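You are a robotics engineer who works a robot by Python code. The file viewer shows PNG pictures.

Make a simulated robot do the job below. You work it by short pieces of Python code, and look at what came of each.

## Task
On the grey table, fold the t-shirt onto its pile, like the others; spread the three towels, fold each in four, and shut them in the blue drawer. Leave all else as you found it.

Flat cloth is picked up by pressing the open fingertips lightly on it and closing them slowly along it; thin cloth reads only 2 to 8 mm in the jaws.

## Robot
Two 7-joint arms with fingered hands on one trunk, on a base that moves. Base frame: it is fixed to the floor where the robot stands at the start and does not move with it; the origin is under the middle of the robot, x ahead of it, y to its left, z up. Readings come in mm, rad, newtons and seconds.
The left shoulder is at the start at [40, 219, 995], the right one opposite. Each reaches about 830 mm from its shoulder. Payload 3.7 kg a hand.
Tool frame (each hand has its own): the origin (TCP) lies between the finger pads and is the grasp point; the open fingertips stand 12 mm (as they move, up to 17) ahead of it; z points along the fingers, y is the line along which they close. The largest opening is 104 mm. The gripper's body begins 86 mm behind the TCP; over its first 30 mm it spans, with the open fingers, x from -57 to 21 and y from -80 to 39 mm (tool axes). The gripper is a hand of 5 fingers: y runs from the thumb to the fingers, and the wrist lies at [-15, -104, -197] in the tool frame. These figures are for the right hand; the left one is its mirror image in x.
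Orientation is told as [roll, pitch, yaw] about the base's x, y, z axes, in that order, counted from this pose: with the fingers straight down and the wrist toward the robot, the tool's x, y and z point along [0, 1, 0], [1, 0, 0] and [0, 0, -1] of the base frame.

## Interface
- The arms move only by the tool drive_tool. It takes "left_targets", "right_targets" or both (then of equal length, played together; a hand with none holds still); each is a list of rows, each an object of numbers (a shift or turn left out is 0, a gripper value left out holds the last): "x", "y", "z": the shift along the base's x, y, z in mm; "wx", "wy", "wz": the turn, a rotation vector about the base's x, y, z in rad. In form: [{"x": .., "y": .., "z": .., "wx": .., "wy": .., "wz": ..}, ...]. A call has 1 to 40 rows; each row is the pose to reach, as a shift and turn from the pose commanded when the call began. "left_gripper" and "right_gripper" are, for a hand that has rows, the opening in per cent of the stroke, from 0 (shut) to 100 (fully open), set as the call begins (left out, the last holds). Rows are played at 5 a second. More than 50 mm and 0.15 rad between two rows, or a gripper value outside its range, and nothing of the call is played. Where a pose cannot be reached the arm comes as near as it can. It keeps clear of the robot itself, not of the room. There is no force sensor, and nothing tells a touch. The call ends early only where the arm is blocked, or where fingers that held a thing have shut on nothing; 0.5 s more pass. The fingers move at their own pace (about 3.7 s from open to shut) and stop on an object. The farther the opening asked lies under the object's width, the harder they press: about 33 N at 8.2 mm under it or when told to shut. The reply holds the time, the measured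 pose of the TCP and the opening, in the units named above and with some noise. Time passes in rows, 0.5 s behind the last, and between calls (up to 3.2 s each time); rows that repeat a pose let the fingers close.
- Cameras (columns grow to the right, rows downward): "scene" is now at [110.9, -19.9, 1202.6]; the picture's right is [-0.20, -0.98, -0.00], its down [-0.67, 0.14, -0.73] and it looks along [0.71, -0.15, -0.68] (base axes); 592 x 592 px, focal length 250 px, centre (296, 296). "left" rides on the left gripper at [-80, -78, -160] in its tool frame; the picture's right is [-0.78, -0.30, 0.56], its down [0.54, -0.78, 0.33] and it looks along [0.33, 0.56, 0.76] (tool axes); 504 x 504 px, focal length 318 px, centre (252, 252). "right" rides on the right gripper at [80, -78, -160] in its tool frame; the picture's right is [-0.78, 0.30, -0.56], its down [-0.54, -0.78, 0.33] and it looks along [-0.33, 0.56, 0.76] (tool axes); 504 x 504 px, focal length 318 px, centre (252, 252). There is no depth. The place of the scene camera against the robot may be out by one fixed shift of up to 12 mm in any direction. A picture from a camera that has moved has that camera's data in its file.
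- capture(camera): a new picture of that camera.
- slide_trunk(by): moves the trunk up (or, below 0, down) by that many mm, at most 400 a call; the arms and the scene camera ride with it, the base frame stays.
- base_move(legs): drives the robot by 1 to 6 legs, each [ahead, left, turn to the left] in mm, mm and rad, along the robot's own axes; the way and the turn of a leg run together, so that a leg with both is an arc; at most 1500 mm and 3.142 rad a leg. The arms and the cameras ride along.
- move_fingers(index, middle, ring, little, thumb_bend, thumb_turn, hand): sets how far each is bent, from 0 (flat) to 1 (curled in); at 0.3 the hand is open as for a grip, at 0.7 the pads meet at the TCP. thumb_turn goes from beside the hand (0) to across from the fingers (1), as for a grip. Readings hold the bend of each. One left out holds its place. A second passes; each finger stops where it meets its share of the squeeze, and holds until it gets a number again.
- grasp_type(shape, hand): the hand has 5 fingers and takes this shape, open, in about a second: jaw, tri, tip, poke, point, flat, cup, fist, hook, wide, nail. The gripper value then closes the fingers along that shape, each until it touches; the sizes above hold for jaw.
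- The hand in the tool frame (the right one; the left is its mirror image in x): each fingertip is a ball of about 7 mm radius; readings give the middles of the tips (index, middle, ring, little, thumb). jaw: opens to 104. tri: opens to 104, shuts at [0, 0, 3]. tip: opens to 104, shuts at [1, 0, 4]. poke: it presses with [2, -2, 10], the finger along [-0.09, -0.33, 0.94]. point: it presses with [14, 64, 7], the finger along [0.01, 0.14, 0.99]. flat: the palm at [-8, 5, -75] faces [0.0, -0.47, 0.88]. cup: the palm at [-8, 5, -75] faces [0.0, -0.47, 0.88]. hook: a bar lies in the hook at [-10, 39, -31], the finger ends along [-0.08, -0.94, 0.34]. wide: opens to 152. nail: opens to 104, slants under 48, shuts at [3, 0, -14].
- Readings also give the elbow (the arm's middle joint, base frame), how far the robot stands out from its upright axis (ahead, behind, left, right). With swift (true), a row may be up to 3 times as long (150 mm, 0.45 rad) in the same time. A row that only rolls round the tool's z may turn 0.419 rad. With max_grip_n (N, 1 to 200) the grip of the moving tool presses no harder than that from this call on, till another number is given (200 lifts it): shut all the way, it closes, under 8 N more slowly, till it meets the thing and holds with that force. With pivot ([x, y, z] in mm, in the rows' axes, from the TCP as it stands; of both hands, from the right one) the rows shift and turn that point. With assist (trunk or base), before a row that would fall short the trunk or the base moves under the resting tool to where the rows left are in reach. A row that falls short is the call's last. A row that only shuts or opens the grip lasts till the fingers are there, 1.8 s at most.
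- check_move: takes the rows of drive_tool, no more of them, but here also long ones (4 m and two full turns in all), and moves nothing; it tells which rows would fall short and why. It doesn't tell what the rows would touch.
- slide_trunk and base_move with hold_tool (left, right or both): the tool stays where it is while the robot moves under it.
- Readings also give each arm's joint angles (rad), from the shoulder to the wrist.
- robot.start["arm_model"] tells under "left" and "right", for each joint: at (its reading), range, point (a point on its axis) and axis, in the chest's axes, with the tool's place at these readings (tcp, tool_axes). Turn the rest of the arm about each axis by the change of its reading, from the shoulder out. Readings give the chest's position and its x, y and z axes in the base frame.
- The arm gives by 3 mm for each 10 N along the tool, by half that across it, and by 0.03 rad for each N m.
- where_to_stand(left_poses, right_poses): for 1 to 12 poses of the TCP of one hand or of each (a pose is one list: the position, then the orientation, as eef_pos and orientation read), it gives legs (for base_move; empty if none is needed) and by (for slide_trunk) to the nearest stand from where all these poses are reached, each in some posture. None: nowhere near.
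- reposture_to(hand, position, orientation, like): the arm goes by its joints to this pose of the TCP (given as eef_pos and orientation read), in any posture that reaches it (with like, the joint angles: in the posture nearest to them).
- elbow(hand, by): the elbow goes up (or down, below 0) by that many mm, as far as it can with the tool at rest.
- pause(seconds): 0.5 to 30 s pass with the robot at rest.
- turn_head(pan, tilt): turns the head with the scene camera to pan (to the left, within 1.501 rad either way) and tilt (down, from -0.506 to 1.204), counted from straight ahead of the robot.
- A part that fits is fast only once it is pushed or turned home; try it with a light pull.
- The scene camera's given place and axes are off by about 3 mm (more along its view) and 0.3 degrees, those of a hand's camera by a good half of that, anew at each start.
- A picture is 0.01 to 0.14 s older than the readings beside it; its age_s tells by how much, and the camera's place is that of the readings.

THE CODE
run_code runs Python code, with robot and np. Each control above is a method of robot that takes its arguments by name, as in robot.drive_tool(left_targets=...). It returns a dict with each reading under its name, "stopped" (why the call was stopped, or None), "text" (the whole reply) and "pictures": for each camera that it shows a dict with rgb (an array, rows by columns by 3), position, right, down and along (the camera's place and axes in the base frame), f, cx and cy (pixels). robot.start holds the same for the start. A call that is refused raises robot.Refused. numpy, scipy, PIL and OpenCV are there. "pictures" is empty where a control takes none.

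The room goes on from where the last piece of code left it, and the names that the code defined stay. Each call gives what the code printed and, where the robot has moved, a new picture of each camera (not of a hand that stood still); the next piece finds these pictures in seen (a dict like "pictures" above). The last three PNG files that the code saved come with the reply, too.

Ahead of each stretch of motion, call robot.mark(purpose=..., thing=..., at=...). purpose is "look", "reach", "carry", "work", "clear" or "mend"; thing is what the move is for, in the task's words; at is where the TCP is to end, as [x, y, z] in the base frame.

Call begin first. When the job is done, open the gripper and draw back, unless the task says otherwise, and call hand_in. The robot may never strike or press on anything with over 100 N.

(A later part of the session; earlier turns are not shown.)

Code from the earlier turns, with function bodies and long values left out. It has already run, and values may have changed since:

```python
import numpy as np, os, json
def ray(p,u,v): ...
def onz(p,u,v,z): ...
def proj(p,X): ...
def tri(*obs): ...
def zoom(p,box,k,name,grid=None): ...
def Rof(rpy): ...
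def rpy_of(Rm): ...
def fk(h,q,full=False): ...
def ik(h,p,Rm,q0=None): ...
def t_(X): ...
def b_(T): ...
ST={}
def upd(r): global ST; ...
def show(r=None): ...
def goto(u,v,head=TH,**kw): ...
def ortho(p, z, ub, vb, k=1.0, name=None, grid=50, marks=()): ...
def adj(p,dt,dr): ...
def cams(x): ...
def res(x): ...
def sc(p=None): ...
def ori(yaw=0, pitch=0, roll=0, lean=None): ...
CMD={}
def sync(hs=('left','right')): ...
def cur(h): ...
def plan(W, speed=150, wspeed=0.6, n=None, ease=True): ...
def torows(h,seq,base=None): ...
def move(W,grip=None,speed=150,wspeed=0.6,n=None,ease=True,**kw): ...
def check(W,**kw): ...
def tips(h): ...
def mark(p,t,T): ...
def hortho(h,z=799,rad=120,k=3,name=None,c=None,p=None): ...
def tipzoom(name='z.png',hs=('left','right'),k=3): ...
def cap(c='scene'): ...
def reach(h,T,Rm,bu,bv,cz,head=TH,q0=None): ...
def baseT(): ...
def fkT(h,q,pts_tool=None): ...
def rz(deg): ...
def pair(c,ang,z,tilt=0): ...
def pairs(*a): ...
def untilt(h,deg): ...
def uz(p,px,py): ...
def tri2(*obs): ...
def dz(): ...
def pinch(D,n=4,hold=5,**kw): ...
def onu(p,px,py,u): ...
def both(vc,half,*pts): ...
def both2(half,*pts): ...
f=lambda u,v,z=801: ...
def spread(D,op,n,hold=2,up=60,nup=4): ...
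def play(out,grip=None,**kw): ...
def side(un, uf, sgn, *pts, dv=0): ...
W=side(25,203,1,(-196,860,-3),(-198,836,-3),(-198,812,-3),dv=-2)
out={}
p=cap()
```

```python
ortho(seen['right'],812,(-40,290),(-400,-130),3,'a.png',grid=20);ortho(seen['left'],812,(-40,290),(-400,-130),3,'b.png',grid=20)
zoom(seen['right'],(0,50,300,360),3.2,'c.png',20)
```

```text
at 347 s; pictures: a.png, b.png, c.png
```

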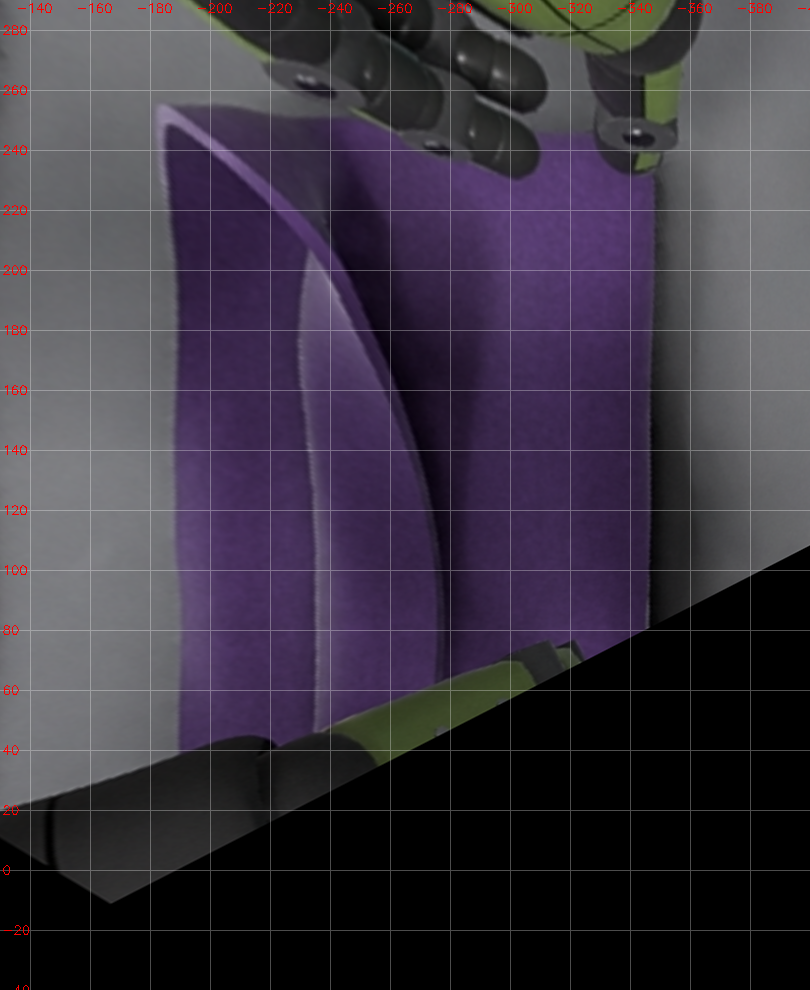

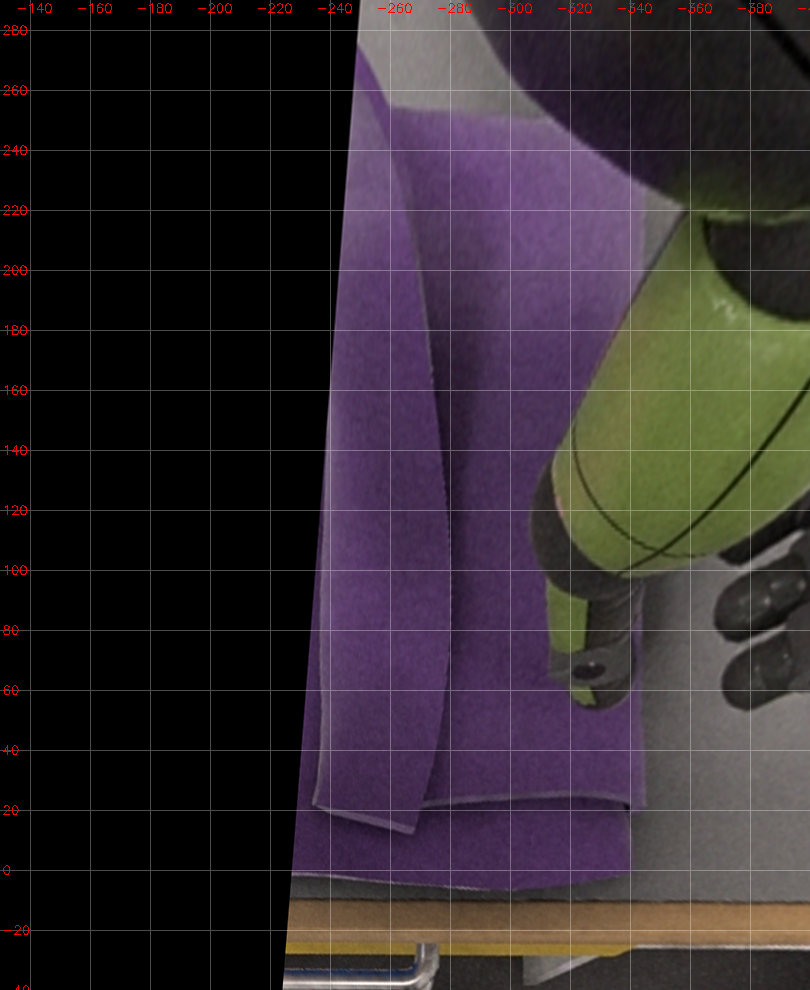

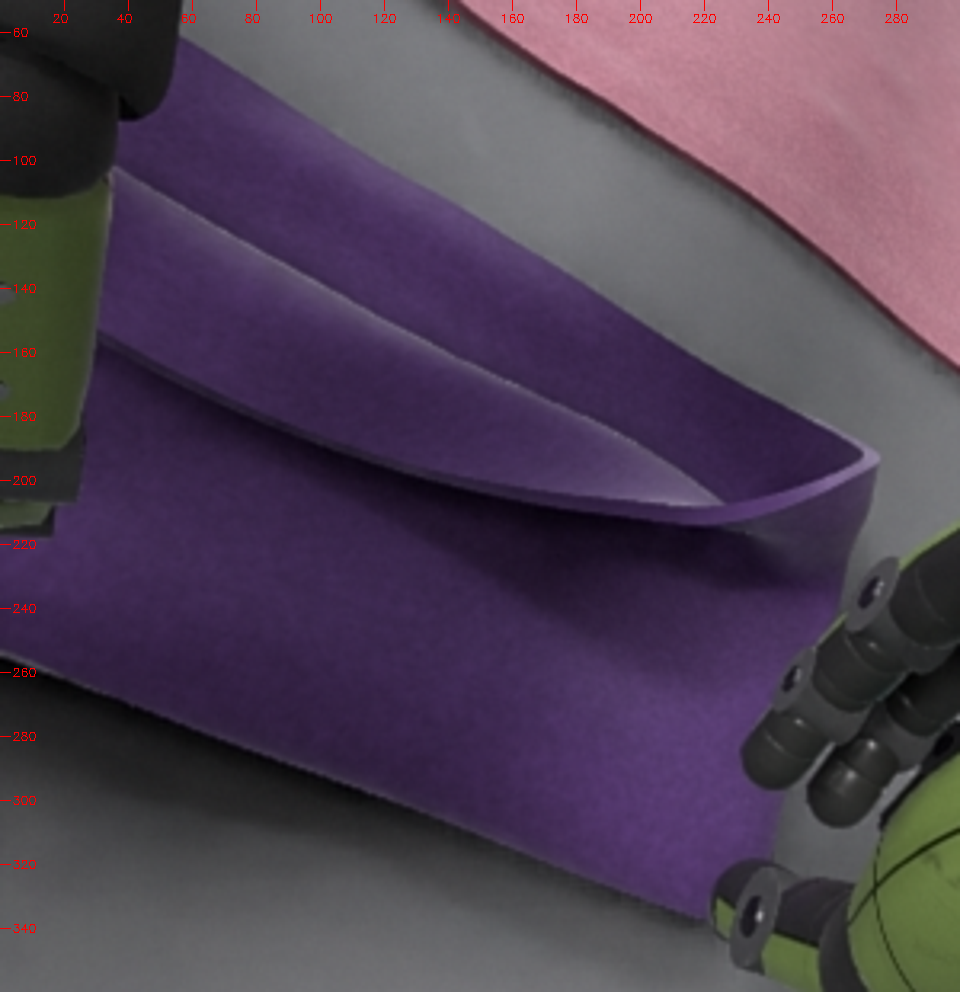

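```python
W=dict(left=[([58,-318,860],ori(-85)),([60,-308,825],None)],right=[([190,-320,855],ori(82)),([188,-316,815],None)])
r=check(W)
if 'every row' in r['text']:
    r=move(W,speed=[70,45])
    print(dz())
    r=move(dict(left=[([60,-240,824],None),([60,-185,823],None),([55,-170,880],None)]),speed=[55,55,100])
    p=cap();ortho(p,810,(-60,320),(-480,0),2.2,'a.png',grid=20);cap('right')
```

```text
3 every row is in reach
left fingertips at the last pose, as now bent (base frame): [[780.0, -325.0, 821.0], [797.0, -325.0, 821.0], [813.0, -325.0, 825.0], [829.0, -327.0, 837.0], [785.0, -292.0, 822.0]]
right fingertips at the last pose, as now bent (base frame): [[910.0, -316.0, 811.0], [927.0, -318.0, 811.0], [944.0, -321.0, 814.0], [959.0, -323.0, 827.0], [910.0, -344.0, 812.0]]
left at [  59.2 -307.8  824.7] err [-0.8  0.2 -0.3] werr [-0.002 -0.     0.004] open 13.4 rows 8
right at [ 188.  -315.3  818.9] err [0.  0.7 3.9] werr [ 0.004 -0.005 -0.001] open 13.4 rows 8
["left joints allow a turn about the tool's z of: [1.745, -2.793]", "right joints allow a turn about the tool's z of: [0.349, -1.222]"]
[np.float64(-0.3), np.float64(3.9)]
left at [  53.7 -168.8  880.2] err [-1.3  1.2  0.2] werr [-0.002  0.002  0.004] open 13.9 rows 15
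["left joints allow a turn about the tool's z of: [2.967, -2.793]"]
at 352 s; pictures: scene, right, left, a.png
```

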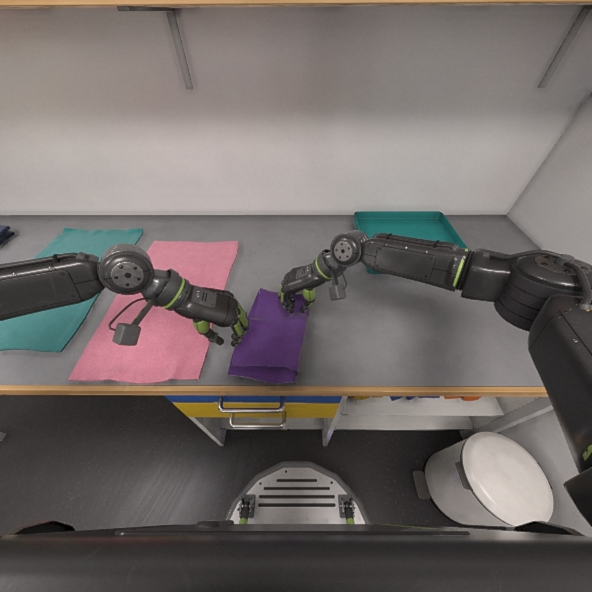

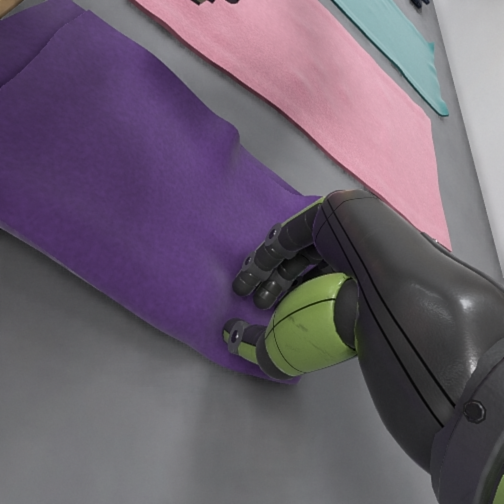

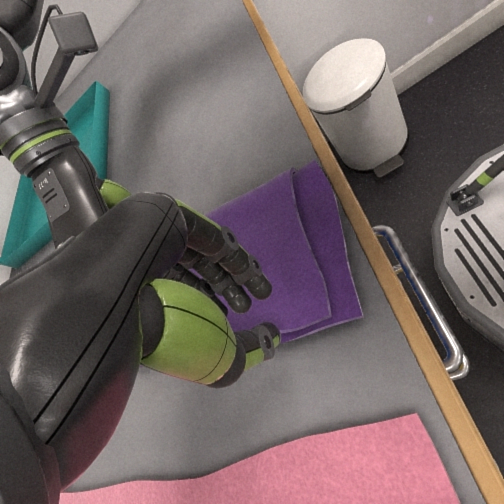

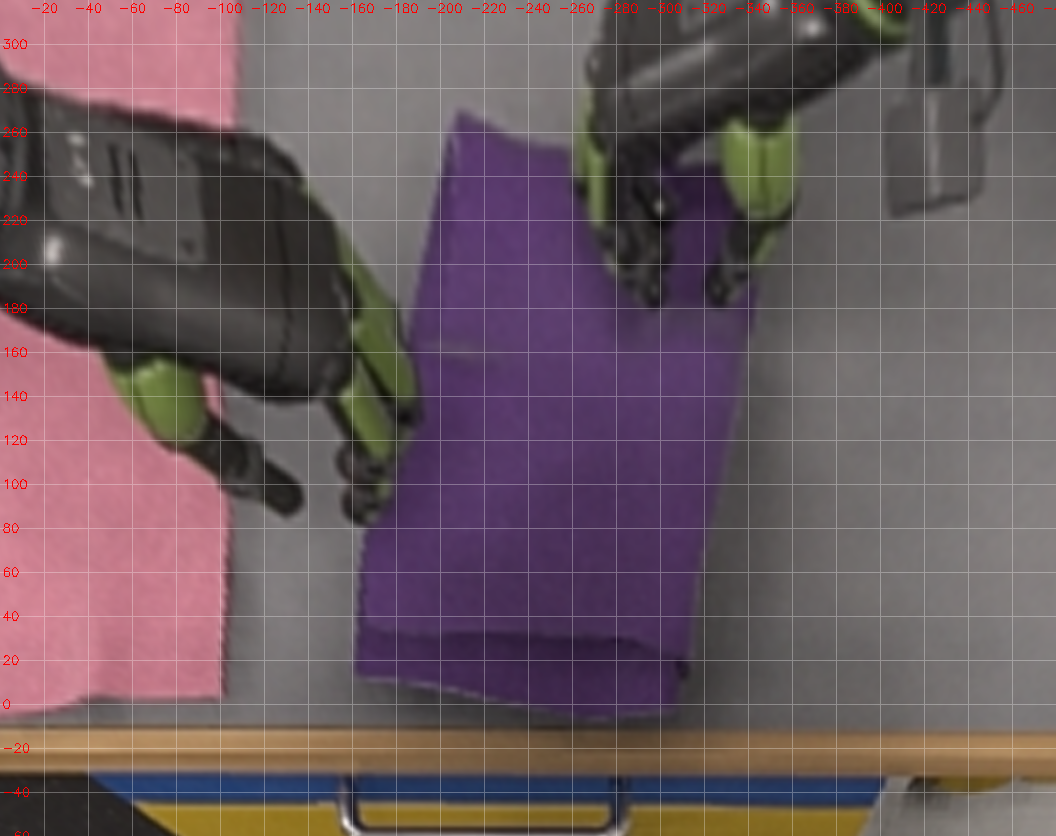

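```python
show(); print({h:cur(h).round(1) for h in CMD})
p=cap();ortho(p,802,(-60,620),(-500,600),1.3,'a.png')
```

```text
t 352.3 stopped None base [411.7, -285.6, -0.073] chest z 1139.8
left T [  53.7 -168.8  880.2] rpy [-0.002, -0.002, -1.557] open 13.9 jaw q [1.552, 1.051, -1.766, 2.073, 1.82, -0.826, -0.616] elb [-106.  173. 1133.]
right T [ 188.2 -315.4  818.5] rpy [-0.002, -0.005, 1.351] open 15.3 jaw q [1.368, 0.442, -1.662, 1.389, 1.796, -0.801, -0.641] elb [  10. -648. 1079.]
{'left': array([  55., -170.,  880.]), 'right': array([ 188., -316.,  815.])}
at 352 s; pictures: a.png
```

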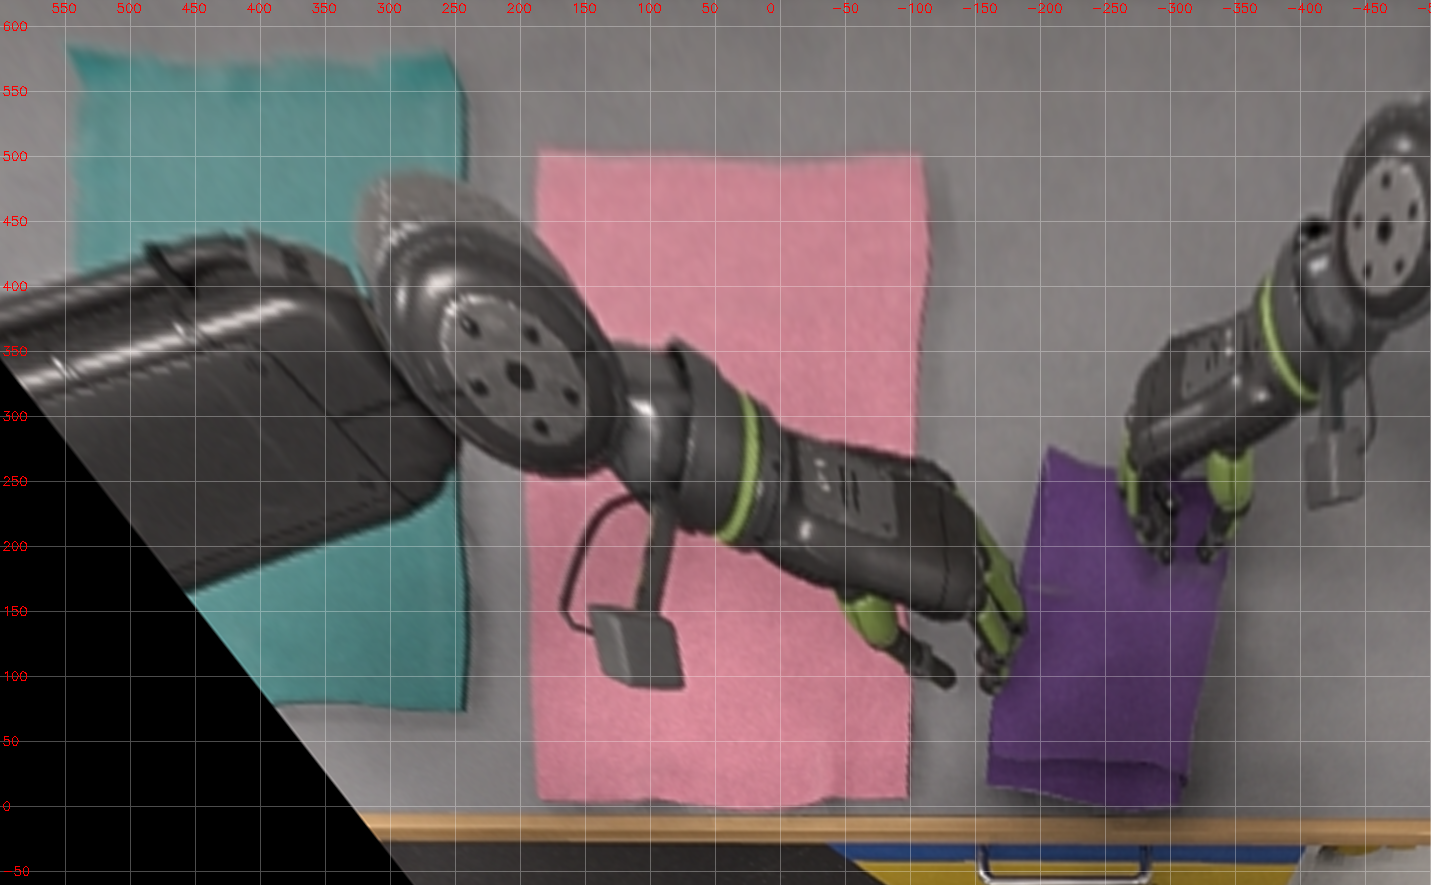

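```python
mark("reach","pink towel",[471,163,811])
r=move(dict(left=[([60,-172,885],ori(-84)),([130,-180,900],ori(-60))],right=[([188,-316,850],None),([225,-360,900],ori(58))]),grip=dict(left=36,right=36),speed=[70,140],wspeed=.7)
goto(-258,38);sync()
W=dict(left=[([400,165,880],ori(-12,-2)),([471,163,832],ori(-4,0))],right=[([420,-80,880],ori(12,-2)),([471,-86,832],ori(4,0))])
r=check({h:W[h]+[(np.array(W[h][-1][0])+[0,0,-25],None)] for h in W})
if 'every row' in r['text']:
    r=move(W,speed=[170,100],wspeed=.7)
    hortho('left',z=801,name='a.png',p=cap('left'),rad=70,k=4);hortho('right',z=801,name='b.png',p=cap('right'),rad=70,k=4)
    ortho(cap(),801,(-60,560),(-400,300),1.4,'c.png')
```

```text
left at [ 129.7 -179.6  900.2] err [-0.3  0.4  0.2] werr [-0.002 -0.004 -0.002] open 37.1 rows 7
right at [ 225.  -359.3  899.3] err [ 0.   0.7 -0.7] werr [ 0.002  0.001 -0.001] open 37.7 rows 7
["left joints allow a turn about the tool's z of: [2.967, -2.793]", "right joints allow a turn about the tool's z of: [3.142, -1.396]"]
11 every row is in reach
left fingertips at the last pose, as now bent (base frame): [[1257.0, 116.0, 803.0], [1258.0, 133.0, 803.0], [1262.0, 149.0, 807.0], [1266.0, 164.0, 820.0], [1205.0, 130.0, 804.0]]
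right fingertips at the last pose, as now bent (base frame): [[1239.0, -117.0, 803.0], [1238.0, -134.0, 803.0], [1238.0, -150.0, 807.0], [1240.0, -166.0, 819.0], [1186.0, -123.0, 804.0]]
left at [470.5 162.1 833.2] err [-0.5 -0.9  1.2] werr [-0.002  0.    -0.003] open 37.1 rows 12
right at [472.7 -86.9 831. ] err [ 1.7 -0.9 -1. ] werr [0.003 0.    0.   ] open 37.7 rows 12
["left joints allow a turn about the tool's z of: [0.175, -0.524]", "right joints allow a turn about the tool's z of: [0.349, -0.175]"]
at 361 s; pictures: scene, right, left, a.png, b.png, c.png
```

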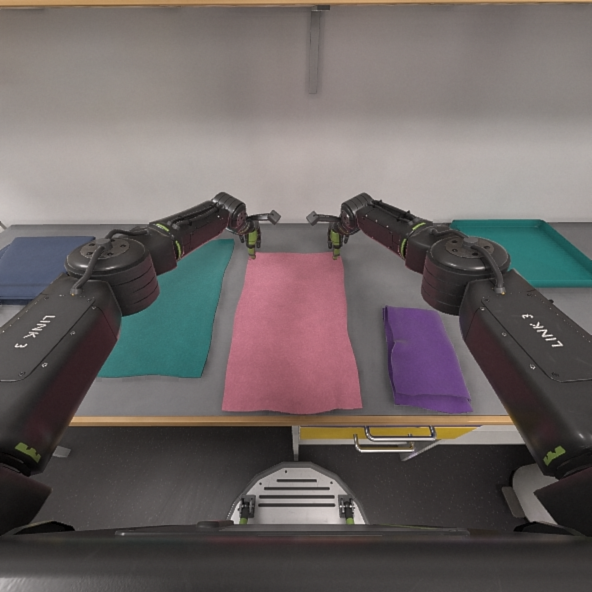

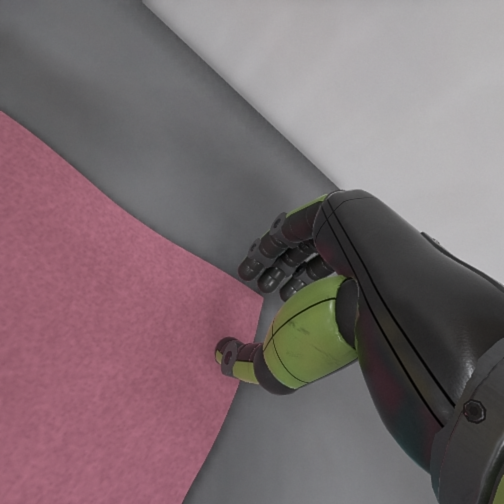

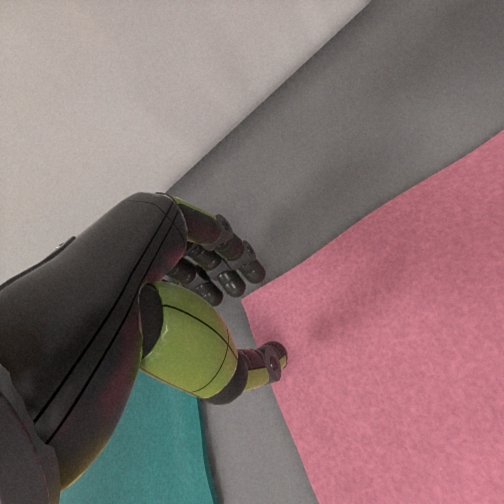

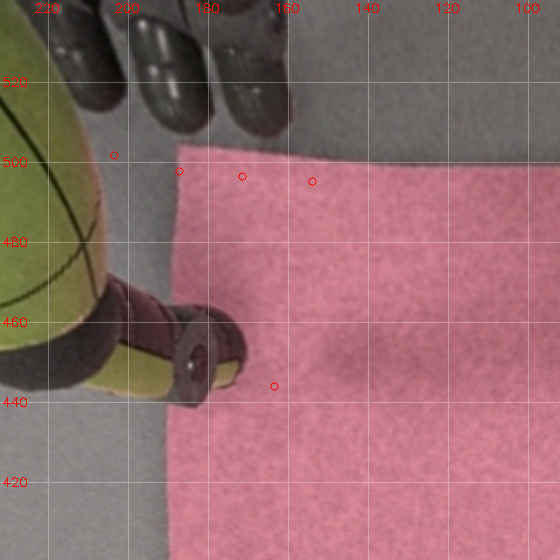

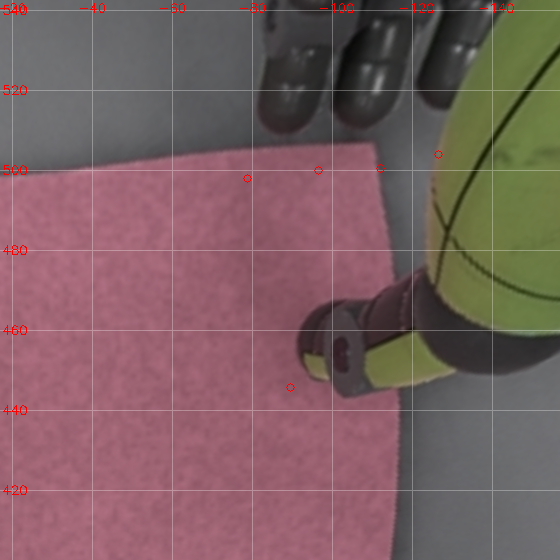

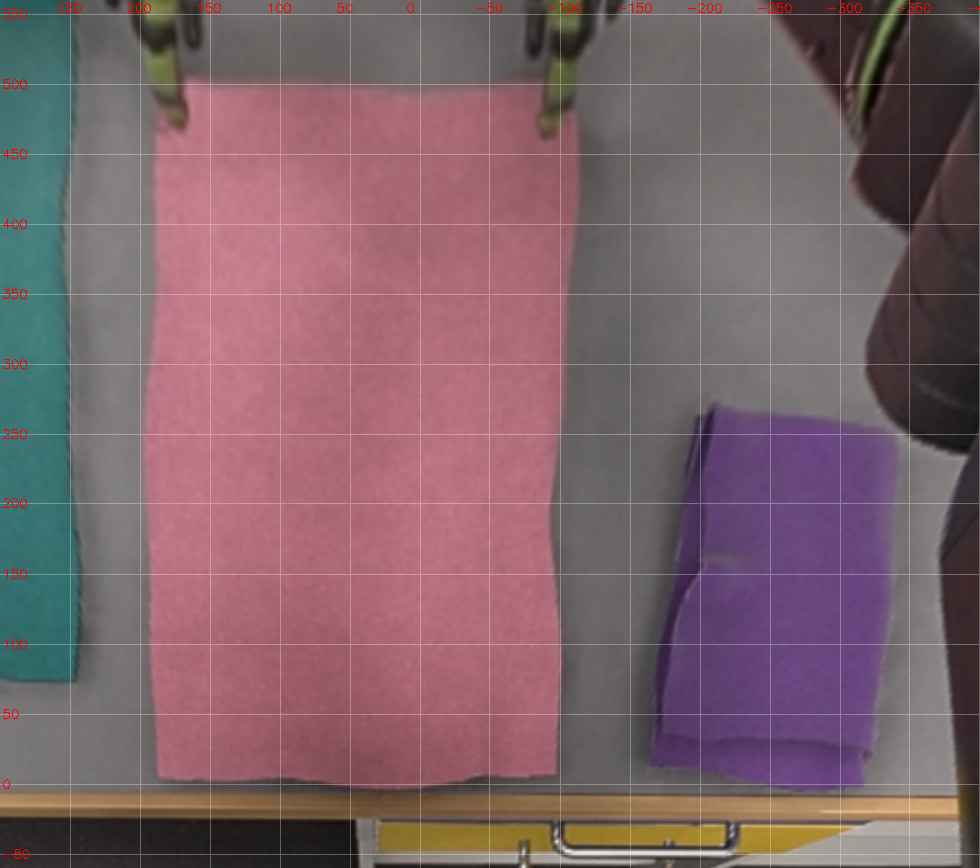

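```python
import inspect
show()
print(baseT())
p=cap('scene')
ortho(p,799,(-60,680),(-480,640),1.0,'o.png',50)
from PIL import Image
Image.fromarray(cap('left')['rgb']).save('l.png'); Image.fromarray(cap('right')['rgb']).save('r.png')
```

```text
t 360.9 stopped None base [490.9, 60.6, -0.08] chest z 1142.8
left T [470.5 162.1 833.2] rpy [-0.002, 0.0, -0.15] open 37.1 jaw q [1.417, 0.143, -1.696, 0.543, 1.328, -0.763, 0.483] elb [  92.  280. 1092.]
right T [472.7 -86.9 831. ] rpy [0.003, 0.0, -0.007] open 37.7 jaw q [1.422, 0.094, -1.754, 0.464, 1.419, -0.738, 0.436] elb [  91. -193. 1093.]
(np.float64(-262.9938678648097), np.float64(40.48944881703167), 1142.8, -0.08)
at 361 s; pictures: o.png, l.png, r.png
```

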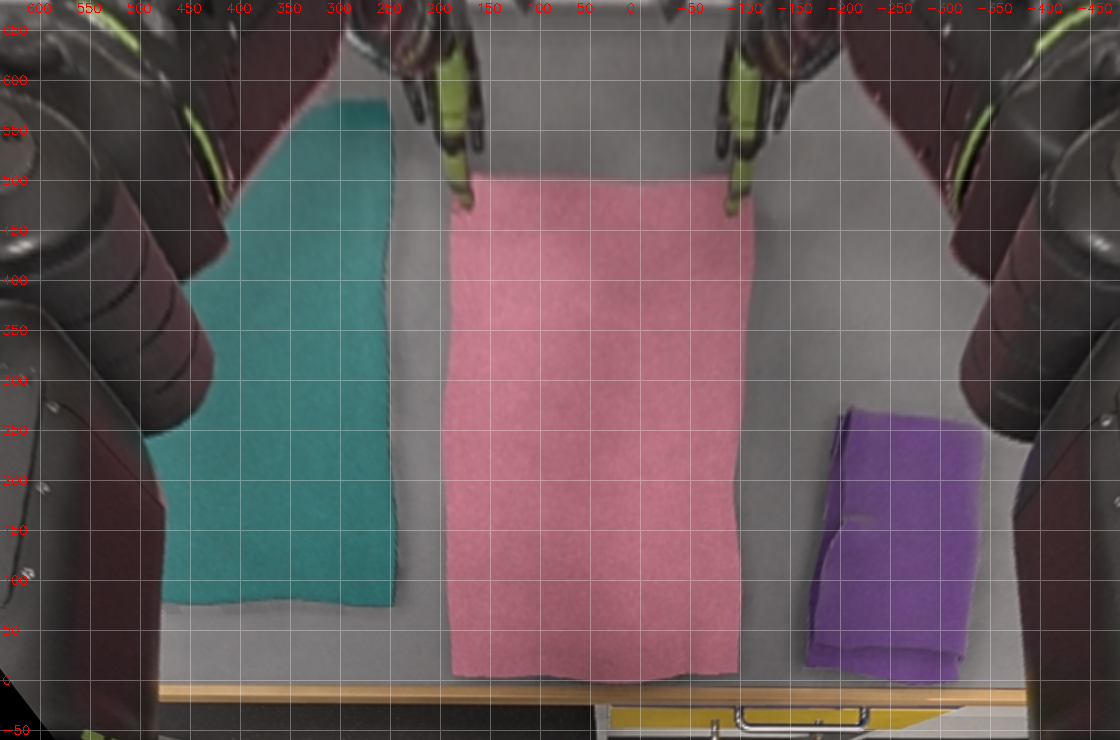

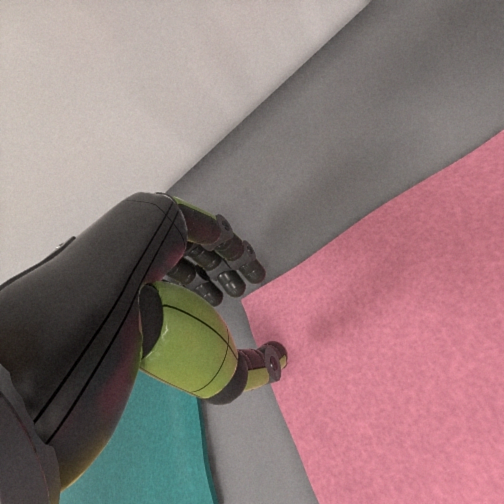

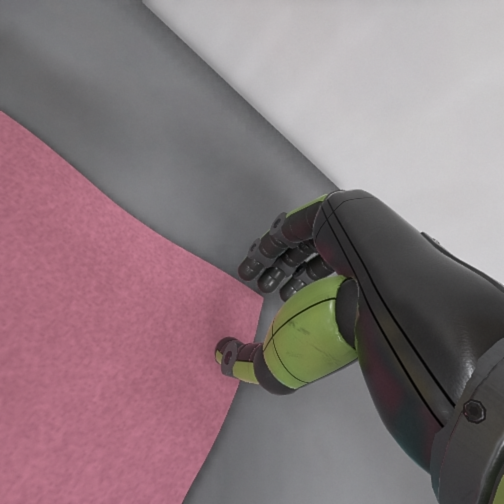

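```python
mark('reach','pink towel',[473,38,807])
r=move({'left':[([472,165,807],ori(-4,0))],'right':[([474,-89,808],ori(4,0))]},speed=40)
d=dz();print(d)
if min(d)>=2.3:
    r=pinch({'left':[-13,0,min(0.5,d[0]-3.5)],'right':[-13,0,min(0.5,d[1]-3.5)]},n=4,hold=5)
    print(ST['left_opening'] if 'left_opening' in ST else '', dz())
    mark('work','pink towel',[320,38,995])
    vc=38
    r=move(both2(125,(448,vc,865,-3,5),(400,vc,945,-6,7),(320,vc,995,-9,9)),speed=[80,140,140])
show()
```

```text
left at [471.6 164.3 809.6] err [-0.4 -0.7  2.6] werr [-0.004 -0.002 -0.005] open 37.2 rows 4
right at [476.4 -88.7 811.6] err [2.4 0.3 3.6] werr [ 0.005 -0.005  0.002] open 37.9 rows 4
["left joints allow a turn about the tool's z of: [0.0, -0.349]", "right joints allow a turn about the tool's z of: [0.175, 0.0]"]
[np.float64(2.6), np.float64(3.6)]
left at [458.  164.2 809.8] err [-1.  -0.8  3.7] werr [-0.002 -0.002 -0.003] open 0.0 rows 9
right at [461.9 -89.8 811.6] err [ 0.9 -0.8  3.5] werr [ 0.004 -0.003  0.   ] open 0.0 rows 9
["left joints allow a turn about the tool's z of: [0.175, -0.524]", "right joints allow a turn about the tool's z of: [0.524, -0.175]"]
0.0 [np.float64(3.7), np.float64(3.5)]
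left at [319.5 162.9 995.8] err [-0.5 -0.1  0.8] werr [ 0.     0.002 -0.003] open 0.0 rows 11
right at [319.8 -88.3 995.5] err [-0.2 -1.3  0.5] werr [-0.     0.002 -0.003] open 0.0 rows 11
["left joints allow a turn about the tool's z of: [2.443, -2.618]", "right joints allow a turn about the tool's z of: [2.618, -2.443]"]
t 367.9 stopped None base [490.9, 60.6, -0.08] chest z 1142.0
left T [319.5 162.9 995.8] rpy [0.0, -0.155, -0.237] open 0.0 jaw q [1.775, 0.709, -1.731, 1.792, 1.009, -1.068, 1.121] elb [  29.  447. 1191.]
right T [319.8 -88.3 995.5] rpy [0.0, -0.155, 0.077] open 0.0 jaw q [1.747, 0.696, -1.695, 1.784, 1.0, -1.089, 1.112] elb [  30. -372. 1185.]
at 368 s; pictures: scene, right, left
```

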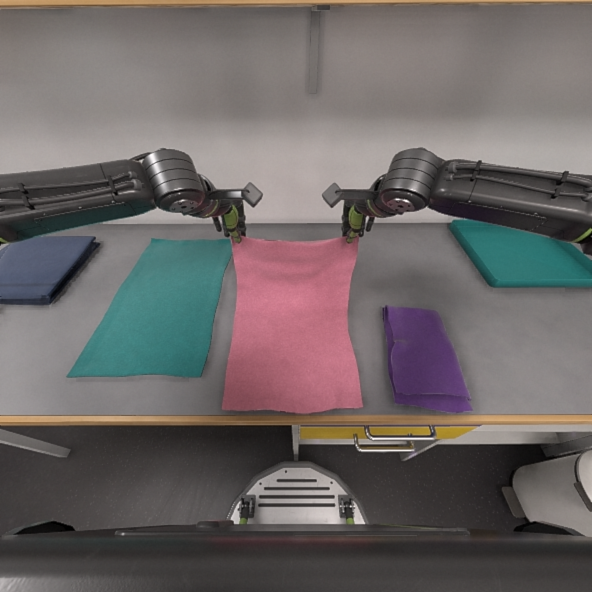

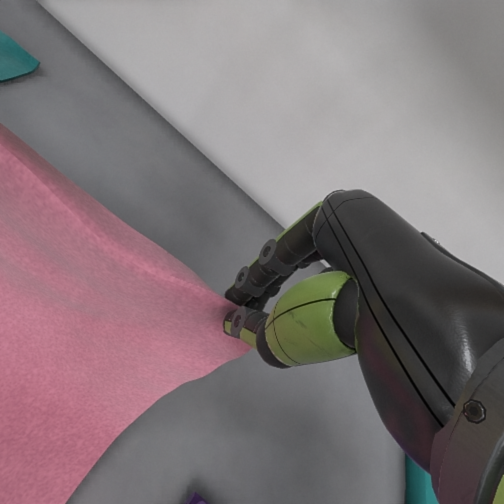

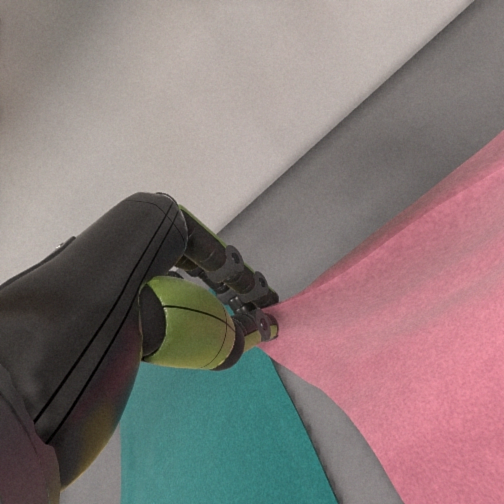

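```python
mark('work','pink towel',[84,45,826])
goto(-385,43);sync()
print(baseT(),cur('left')[0] if isinstance(cur('left'),tuple) else cur('left'))
vc=45
r=move(both2(126,(144,vc,935,-13,10),(102,vc,875,-16,10),(85,vc,826,-18,10)),speed=[110,90,60])
show()
p=cap('scene');ortho(p,800,(-60,400),(-250,330),2.0,'o.png',50)
```

```text
(np.float64(-388.3613633463085), np.float64(37.83783106622967), 1142.1, -0.076) [195.44598634 166.82879375 995.9       ]
left at [ 84.4 170.9 827.4] err [-0.6 -0.1  1.4] werr [ 0.     0.002 -0.001] open 0.0 rows 13
right at [ 84.4 -80.5 827.5] err [-0.6  0.5  1.5] werr [ 0.002 -0.001  0.004] open 0.0 rows 13
["left joints allow a turn about the tool's z of: [1.222, -1.745]", "right joints allow a turn about the tool's z of: [1.571, -1.222]"]
t 374.0 stopped None base [365.8, 67.5, -0.076] chest z 1142.1
left T [ 84.4 170.9 827.4] rpy [0.0, -0.312, -0.253] open 0.0 jaw q [1.312, 0.853, -1.881, 2.176, 0.099, -1.136, 1.646] elb [-131.  484. 1080.]
right T [ 84.4 -80.5 827.5] rpy [0.002, -0.316, 0.101] open 0.0 jaw q [1.312, 0.812, -1.883, 2.168, 0.101, -1.161, 1.658] elb [-123. -398. 1077.]
at 375 s; pictures: scene, right, left, o.png
```

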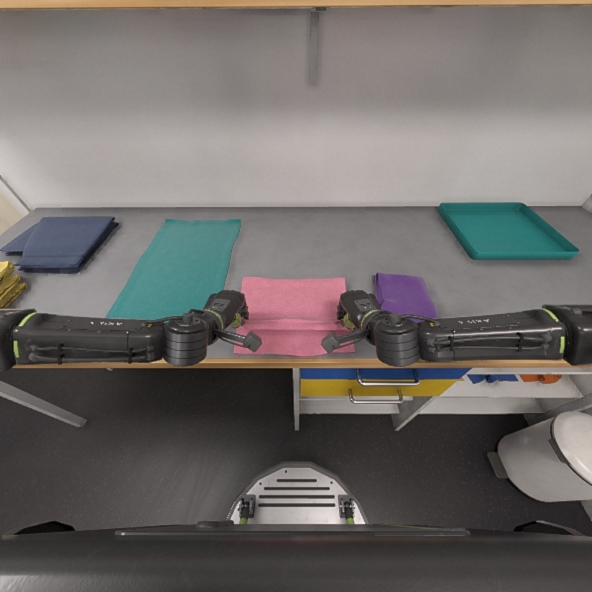

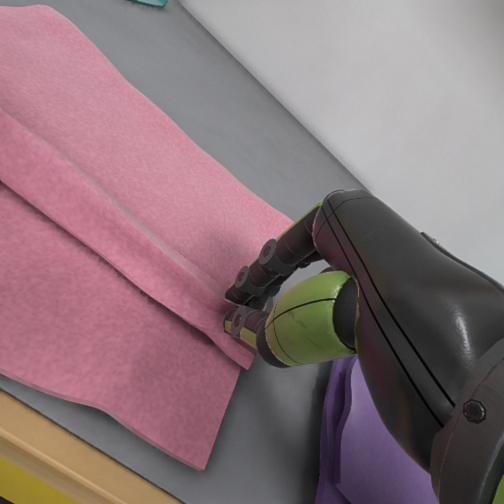

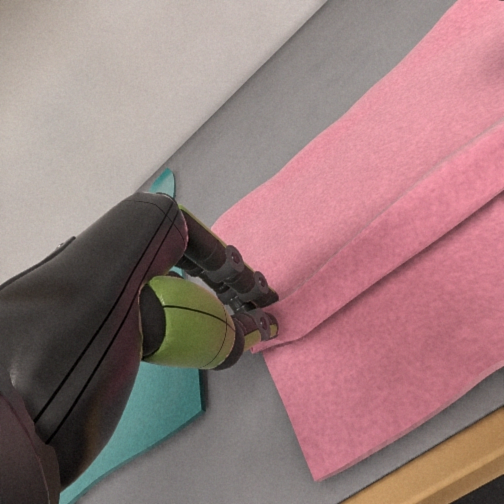

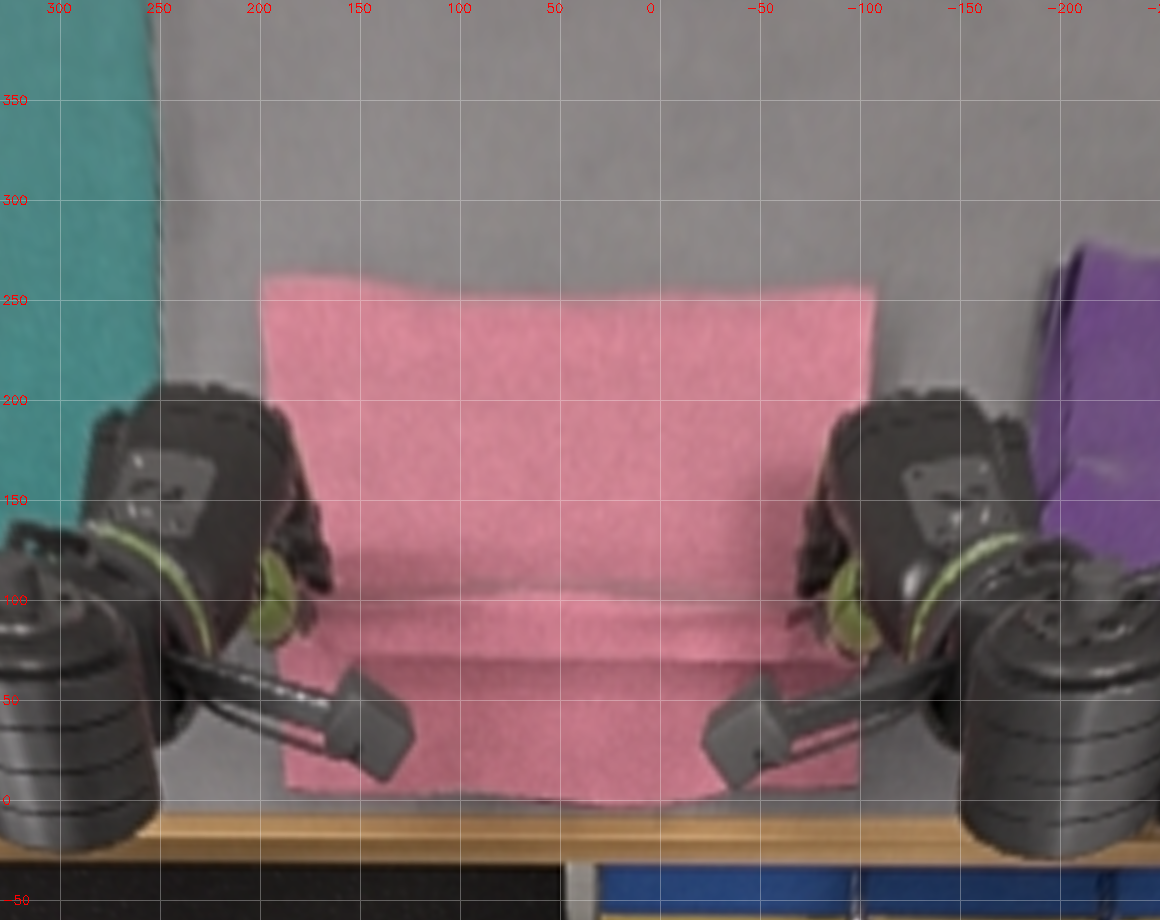

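```python
mark('clear','pink towel',[3,45,880])
r=move(both2(126,(88,vc,824,-10,10),(73,vc,822,0,10),(5,vc,823,8,10),(1,vc,885,8,14)),grip={'left':34,'right':34},speed=[5,35,60,100])
show()
p=cap('scene');ortho(p,800,(-60,400),(-250,330),2.0,'o.png',50)
```

```text
left at [  1.5 170.4 884.7] err [ 0.5 -0.6 -0.3] werr [0.    0.    0.004] open 35.8 rows 15
right at [  0.9 -81.7 885. ] err [-0.1 -0.7  0. ] werr [-0.001  0.002 -0.001] open 34.0 rows 15
["left joints allow a turn about the tool's z of: [4.014, -1.745]", "right joints allow a turn about the tool's z of: [1.745, -4.014]"]
t 380.1 stopped None base [365.8, 67.5, -0.076] chest z 1142.7
left T [  1.5 170.4 884.7] rpy [0.0, 0.14, -0.317] open 35.8 jaw q [1.646, 0.86, -1.847, 2.311, 0.953, -1.229, 1.351] elb [-124.  486. 1154.]
right T [  0.9 -81.7 885. ] rpy [0.0, 0.142, 0.166] open 34.0 jaw q [1.613, 0.822, -1.806, 2.3, 0.953, -1.262, 1.361] elb [-116. -400. 1148.]
at 380 s; pictures: scene, right, left, o.png
```

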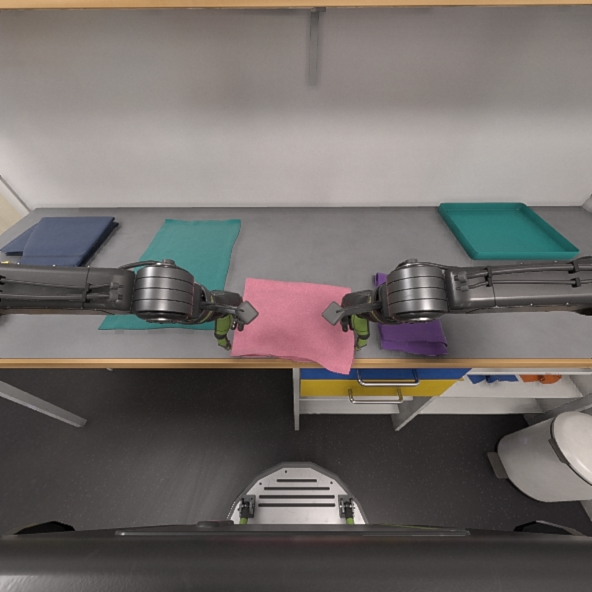

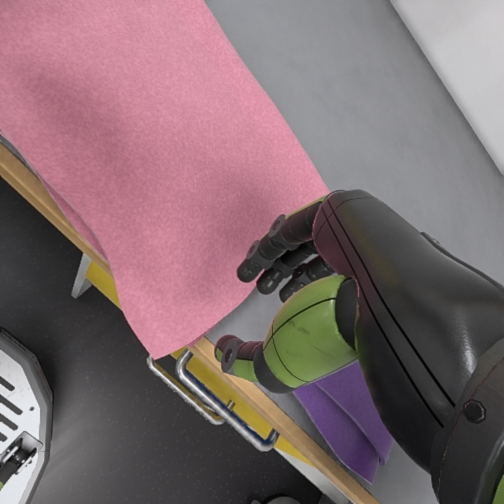

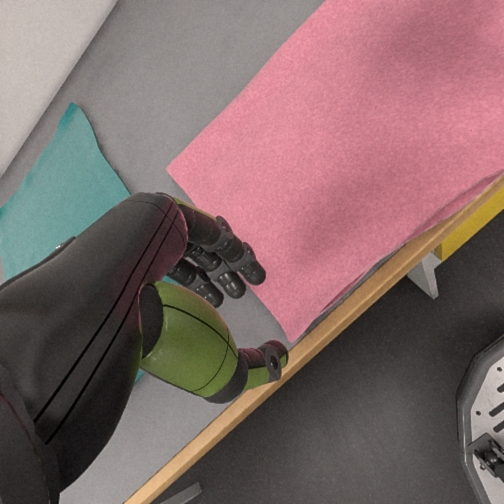

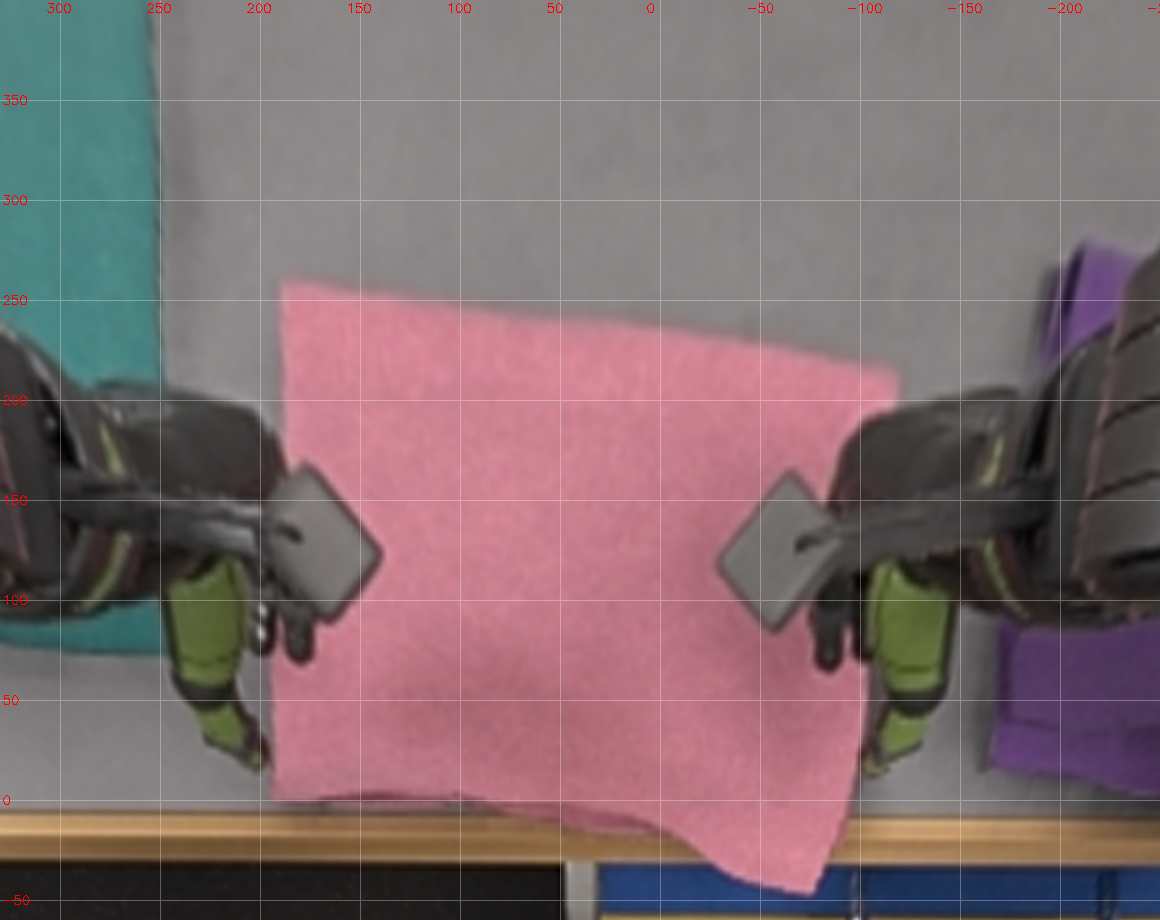

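```python
pl=cap('left');pr=cap('right')
ortho(pr,801,(-90,260),(-180,220),2.5,'r.png',20)
ortho(pl,801,(-90,290),(-100,280),2.5,'l.png',20)
p=cap('scene');zoom(p,(210,260,390,400),6,'z.png')
```

```text
at 380 s; pictures: r.png, l.png, z.png
```

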